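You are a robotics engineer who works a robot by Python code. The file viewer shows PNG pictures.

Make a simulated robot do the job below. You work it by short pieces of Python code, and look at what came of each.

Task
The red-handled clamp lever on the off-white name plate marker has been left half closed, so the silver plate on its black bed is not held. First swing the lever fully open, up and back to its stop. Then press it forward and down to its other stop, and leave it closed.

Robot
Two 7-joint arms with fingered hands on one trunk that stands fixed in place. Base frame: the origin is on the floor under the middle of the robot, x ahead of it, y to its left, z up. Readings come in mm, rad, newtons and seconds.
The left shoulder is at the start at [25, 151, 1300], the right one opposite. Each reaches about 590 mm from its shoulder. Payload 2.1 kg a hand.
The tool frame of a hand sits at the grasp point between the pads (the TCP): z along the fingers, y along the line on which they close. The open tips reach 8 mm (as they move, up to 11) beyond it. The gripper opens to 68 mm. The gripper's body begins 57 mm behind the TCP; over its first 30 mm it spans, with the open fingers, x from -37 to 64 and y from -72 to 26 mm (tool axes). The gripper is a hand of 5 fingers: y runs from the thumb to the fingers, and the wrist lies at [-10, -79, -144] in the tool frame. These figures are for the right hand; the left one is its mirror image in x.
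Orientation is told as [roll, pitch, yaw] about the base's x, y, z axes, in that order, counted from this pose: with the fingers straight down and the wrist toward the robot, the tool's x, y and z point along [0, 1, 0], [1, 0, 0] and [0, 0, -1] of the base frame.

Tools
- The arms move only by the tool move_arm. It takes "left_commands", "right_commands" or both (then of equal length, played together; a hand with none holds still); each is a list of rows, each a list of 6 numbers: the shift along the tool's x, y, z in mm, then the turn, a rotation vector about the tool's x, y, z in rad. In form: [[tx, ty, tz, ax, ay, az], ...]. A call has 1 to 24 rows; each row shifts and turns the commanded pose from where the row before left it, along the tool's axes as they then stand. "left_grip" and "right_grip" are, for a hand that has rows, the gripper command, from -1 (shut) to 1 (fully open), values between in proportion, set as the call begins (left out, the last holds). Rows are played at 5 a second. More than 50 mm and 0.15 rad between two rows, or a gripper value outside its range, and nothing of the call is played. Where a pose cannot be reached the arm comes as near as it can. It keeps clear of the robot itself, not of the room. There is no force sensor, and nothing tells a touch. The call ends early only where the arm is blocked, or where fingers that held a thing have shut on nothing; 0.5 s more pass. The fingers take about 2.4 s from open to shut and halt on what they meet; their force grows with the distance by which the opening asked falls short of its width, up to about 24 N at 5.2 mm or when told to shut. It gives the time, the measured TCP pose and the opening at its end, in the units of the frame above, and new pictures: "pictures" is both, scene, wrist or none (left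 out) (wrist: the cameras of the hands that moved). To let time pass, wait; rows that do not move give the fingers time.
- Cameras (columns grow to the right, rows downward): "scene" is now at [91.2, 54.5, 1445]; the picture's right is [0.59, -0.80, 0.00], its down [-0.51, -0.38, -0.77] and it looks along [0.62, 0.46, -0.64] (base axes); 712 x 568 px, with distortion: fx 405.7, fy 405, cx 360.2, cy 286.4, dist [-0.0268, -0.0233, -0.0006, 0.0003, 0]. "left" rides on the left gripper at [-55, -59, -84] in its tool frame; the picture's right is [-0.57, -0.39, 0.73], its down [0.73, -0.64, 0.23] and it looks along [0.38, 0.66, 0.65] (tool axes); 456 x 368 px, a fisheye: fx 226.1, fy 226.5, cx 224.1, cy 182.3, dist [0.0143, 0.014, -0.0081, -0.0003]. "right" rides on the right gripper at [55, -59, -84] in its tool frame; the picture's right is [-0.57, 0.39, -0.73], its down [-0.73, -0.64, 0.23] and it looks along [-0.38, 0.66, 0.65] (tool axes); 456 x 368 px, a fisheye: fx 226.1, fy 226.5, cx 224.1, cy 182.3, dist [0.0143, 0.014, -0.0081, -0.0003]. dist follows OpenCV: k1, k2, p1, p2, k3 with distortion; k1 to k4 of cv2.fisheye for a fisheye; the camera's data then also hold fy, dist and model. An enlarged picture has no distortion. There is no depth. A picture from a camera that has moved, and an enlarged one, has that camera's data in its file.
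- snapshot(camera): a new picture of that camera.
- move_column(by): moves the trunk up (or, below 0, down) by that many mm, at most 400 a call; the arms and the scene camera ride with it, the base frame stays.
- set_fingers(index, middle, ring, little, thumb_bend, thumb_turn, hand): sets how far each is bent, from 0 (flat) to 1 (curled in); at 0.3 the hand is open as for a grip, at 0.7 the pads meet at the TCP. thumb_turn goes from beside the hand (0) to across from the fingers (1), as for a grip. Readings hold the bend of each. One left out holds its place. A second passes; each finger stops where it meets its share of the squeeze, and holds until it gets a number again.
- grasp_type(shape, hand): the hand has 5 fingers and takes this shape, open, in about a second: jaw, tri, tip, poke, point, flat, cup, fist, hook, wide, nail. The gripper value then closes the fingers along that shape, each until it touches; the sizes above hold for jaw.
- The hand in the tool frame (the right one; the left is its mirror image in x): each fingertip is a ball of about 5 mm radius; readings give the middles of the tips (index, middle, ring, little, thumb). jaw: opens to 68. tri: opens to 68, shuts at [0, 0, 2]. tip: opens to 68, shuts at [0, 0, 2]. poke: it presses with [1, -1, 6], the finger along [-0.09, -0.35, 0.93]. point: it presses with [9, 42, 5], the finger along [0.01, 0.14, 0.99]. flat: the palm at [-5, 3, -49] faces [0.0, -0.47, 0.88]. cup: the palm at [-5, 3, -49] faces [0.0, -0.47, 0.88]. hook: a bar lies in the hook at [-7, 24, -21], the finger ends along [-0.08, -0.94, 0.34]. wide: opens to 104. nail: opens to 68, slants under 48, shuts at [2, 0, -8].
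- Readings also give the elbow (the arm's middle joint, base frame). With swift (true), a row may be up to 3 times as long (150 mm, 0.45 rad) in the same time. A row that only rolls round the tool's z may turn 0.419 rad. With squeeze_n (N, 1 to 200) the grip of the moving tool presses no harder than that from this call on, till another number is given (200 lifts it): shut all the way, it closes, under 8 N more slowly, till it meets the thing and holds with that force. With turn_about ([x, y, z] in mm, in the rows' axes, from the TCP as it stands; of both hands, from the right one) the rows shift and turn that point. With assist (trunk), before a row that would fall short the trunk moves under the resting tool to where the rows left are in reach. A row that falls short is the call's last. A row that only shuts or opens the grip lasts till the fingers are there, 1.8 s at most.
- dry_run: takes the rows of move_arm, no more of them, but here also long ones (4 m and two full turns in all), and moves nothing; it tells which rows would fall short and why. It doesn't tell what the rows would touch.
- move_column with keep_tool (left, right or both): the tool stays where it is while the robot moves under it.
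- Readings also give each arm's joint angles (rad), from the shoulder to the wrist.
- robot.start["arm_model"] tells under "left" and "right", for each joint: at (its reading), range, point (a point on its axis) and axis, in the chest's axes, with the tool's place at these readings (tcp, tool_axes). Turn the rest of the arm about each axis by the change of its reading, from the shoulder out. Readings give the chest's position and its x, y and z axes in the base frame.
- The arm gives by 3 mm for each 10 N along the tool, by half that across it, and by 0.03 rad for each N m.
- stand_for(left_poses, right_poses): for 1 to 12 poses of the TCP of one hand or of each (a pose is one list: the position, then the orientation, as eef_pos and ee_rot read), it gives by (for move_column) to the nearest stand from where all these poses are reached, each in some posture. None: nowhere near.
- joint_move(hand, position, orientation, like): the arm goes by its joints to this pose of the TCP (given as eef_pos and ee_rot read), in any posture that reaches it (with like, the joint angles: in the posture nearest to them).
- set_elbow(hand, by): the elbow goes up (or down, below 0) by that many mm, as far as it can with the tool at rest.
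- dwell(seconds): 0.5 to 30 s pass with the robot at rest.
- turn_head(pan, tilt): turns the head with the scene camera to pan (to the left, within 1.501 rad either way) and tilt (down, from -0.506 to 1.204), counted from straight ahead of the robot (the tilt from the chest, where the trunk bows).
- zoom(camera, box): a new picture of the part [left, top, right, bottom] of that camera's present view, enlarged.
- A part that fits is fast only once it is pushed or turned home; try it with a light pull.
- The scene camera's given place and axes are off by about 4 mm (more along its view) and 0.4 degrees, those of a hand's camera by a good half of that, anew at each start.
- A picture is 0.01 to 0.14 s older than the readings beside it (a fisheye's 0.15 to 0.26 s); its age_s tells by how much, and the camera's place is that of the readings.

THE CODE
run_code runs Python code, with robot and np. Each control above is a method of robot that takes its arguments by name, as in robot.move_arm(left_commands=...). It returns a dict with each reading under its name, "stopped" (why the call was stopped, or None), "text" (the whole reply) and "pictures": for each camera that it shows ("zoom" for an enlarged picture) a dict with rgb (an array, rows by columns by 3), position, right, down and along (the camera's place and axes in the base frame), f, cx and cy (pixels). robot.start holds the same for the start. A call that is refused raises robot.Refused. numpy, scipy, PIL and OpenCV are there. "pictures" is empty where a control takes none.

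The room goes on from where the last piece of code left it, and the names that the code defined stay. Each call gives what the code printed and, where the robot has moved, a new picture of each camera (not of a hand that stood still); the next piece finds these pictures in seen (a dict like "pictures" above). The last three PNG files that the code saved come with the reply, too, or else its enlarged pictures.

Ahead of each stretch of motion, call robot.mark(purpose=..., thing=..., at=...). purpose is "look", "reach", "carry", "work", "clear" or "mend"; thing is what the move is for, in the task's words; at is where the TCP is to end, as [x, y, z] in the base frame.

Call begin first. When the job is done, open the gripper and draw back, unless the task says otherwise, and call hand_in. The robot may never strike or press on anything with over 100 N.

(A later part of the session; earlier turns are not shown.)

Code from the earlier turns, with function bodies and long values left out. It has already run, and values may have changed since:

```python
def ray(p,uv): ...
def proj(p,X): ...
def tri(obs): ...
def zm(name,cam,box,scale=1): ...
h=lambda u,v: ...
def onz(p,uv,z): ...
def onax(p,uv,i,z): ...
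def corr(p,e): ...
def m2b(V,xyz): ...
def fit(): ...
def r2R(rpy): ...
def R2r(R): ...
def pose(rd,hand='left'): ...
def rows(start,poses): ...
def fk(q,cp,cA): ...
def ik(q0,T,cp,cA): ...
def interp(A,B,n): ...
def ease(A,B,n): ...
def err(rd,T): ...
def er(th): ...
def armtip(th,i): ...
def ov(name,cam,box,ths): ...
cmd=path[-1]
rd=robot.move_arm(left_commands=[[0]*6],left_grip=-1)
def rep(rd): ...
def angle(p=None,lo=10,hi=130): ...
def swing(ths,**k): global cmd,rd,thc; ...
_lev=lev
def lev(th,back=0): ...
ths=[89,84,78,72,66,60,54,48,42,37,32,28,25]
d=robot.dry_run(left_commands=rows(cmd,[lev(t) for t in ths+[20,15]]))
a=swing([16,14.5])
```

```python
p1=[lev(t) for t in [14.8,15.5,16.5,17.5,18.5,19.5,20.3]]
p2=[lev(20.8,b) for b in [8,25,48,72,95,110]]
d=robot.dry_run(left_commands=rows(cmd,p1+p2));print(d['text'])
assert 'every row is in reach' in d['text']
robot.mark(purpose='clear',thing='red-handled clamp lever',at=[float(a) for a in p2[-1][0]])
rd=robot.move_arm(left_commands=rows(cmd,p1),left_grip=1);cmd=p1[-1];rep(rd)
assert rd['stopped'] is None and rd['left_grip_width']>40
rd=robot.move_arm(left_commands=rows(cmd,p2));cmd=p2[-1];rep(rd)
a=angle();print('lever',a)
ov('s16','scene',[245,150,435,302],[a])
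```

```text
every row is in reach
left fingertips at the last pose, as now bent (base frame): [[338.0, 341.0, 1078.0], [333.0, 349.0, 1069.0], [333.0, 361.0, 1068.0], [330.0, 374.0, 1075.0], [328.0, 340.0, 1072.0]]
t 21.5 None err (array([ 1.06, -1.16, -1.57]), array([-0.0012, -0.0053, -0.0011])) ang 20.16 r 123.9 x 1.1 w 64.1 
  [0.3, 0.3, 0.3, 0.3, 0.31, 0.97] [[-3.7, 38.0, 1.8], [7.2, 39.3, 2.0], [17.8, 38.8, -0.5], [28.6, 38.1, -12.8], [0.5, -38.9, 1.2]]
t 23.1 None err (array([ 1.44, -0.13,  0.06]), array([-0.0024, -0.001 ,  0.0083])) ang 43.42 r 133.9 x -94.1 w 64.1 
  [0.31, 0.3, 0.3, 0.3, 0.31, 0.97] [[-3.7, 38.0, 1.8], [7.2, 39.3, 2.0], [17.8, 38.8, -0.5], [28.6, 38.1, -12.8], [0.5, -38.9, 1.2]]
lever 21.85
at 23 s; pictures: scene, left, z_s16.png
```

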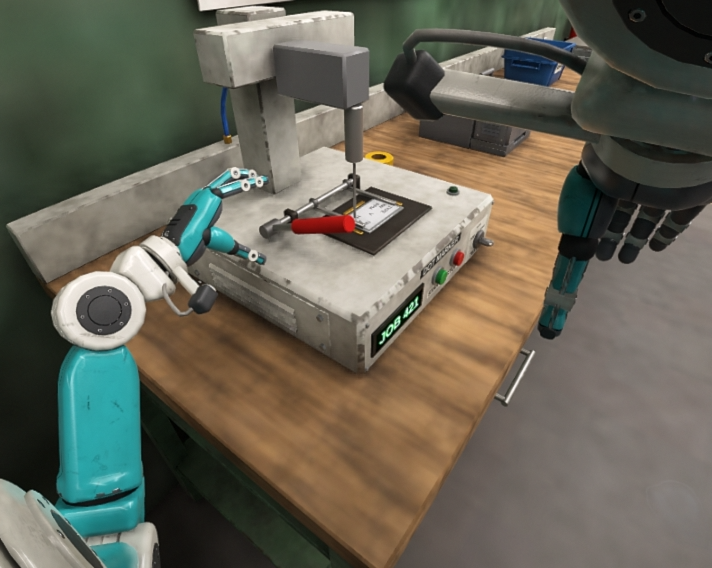

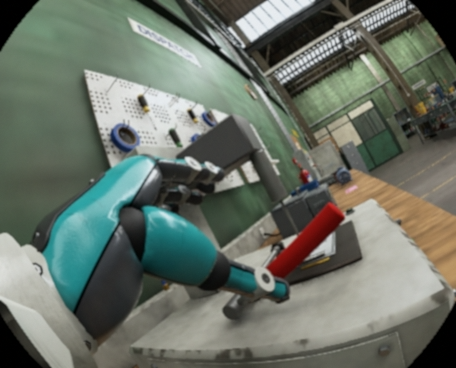

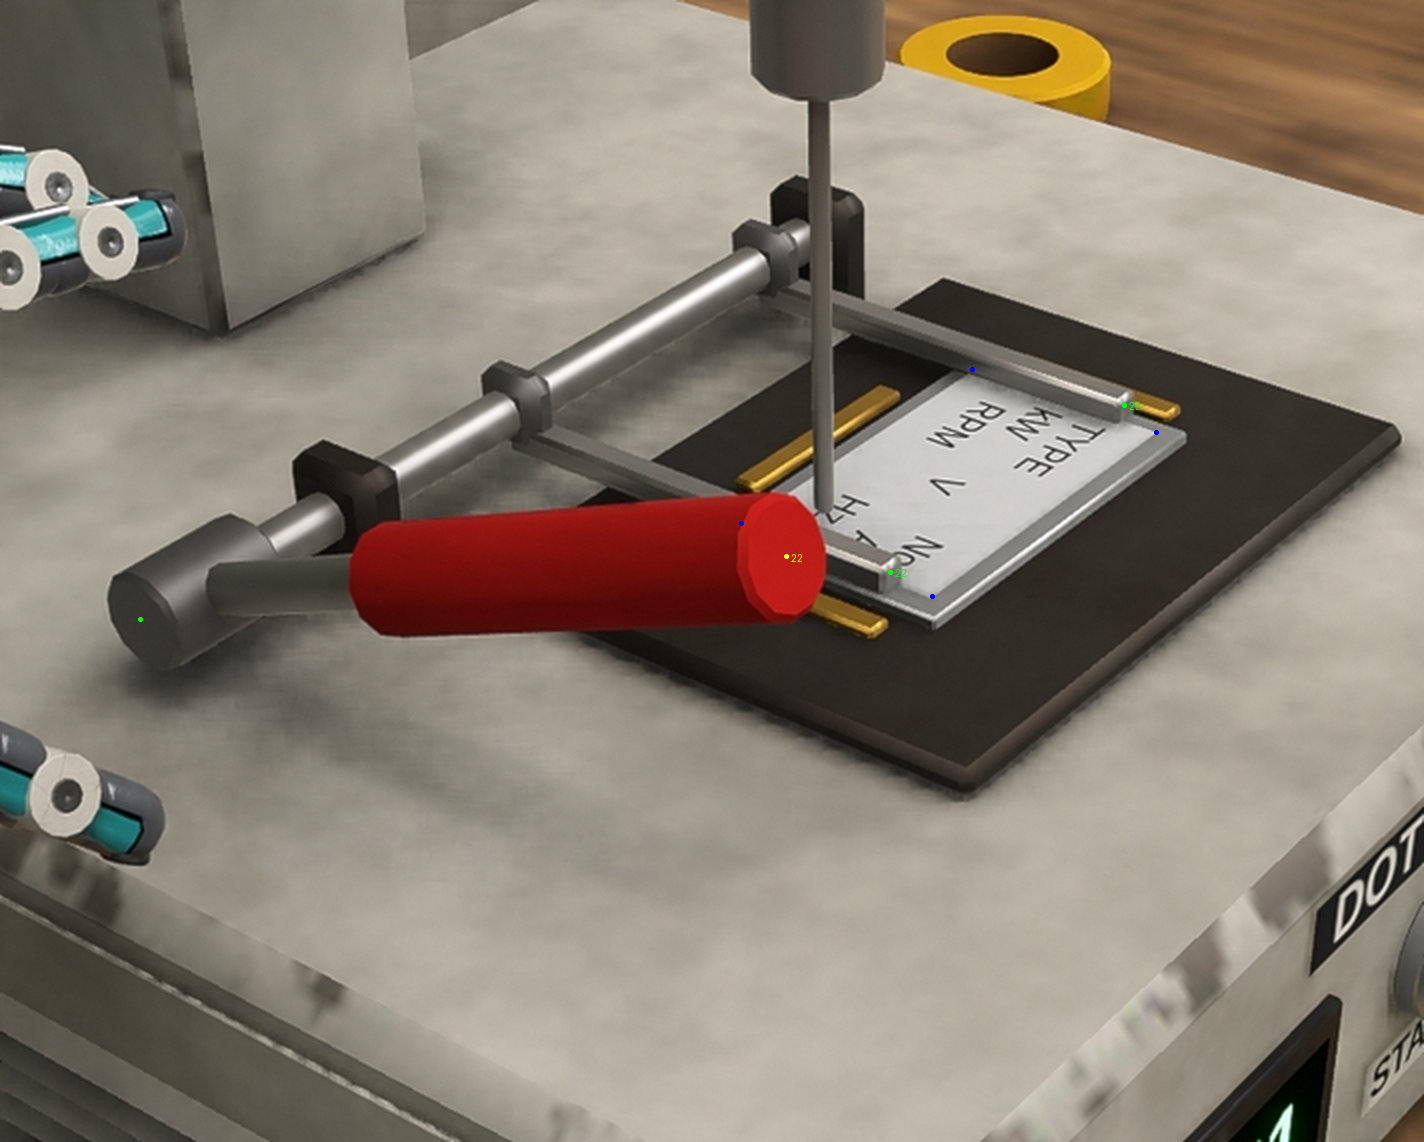

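```python
zm('s17','scene',[335,175,415,239],2)
zm('s18','scene',[350,170,520,370],1)
print(angle())
```

```text
s17 (571, 712, 3) 3600.1 224.2 992.3
s18 (571, 712, 3) 1148.3 142.5 332.1
21.88
at 23 s; pictures: z_s17.png, z_s18.png
```

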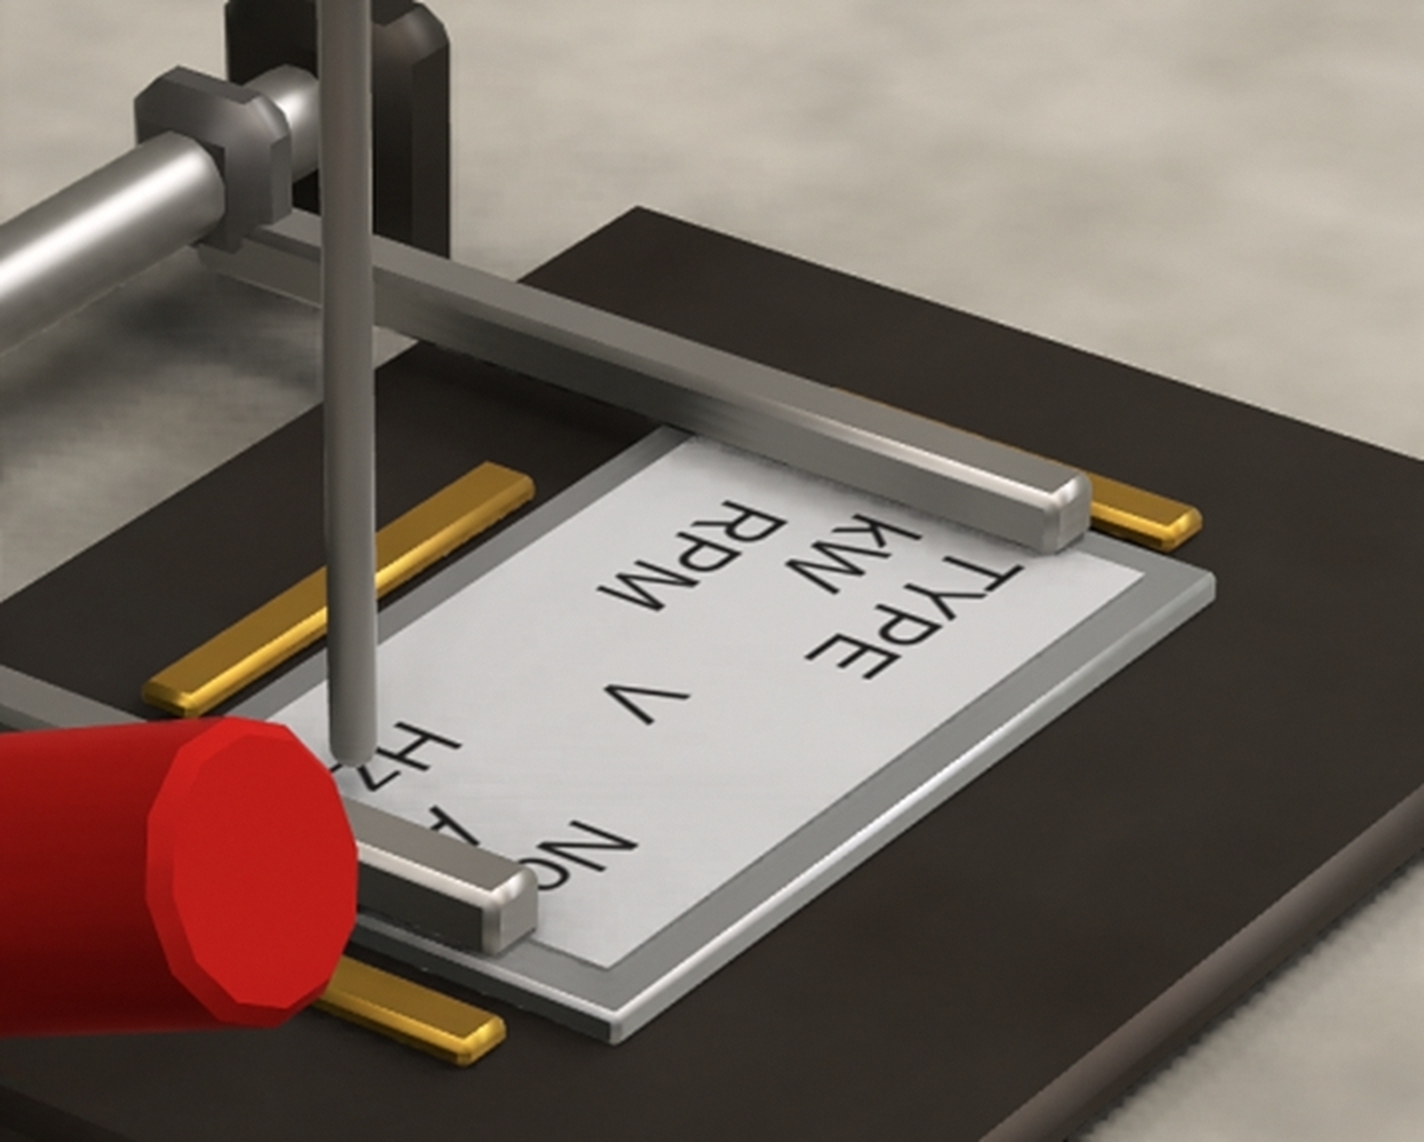

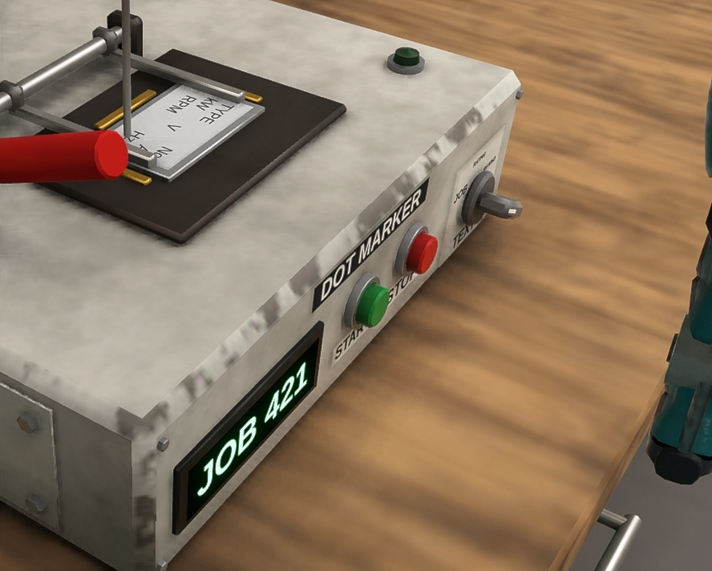

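Request:
hand_in()

```text
Handed in.
```

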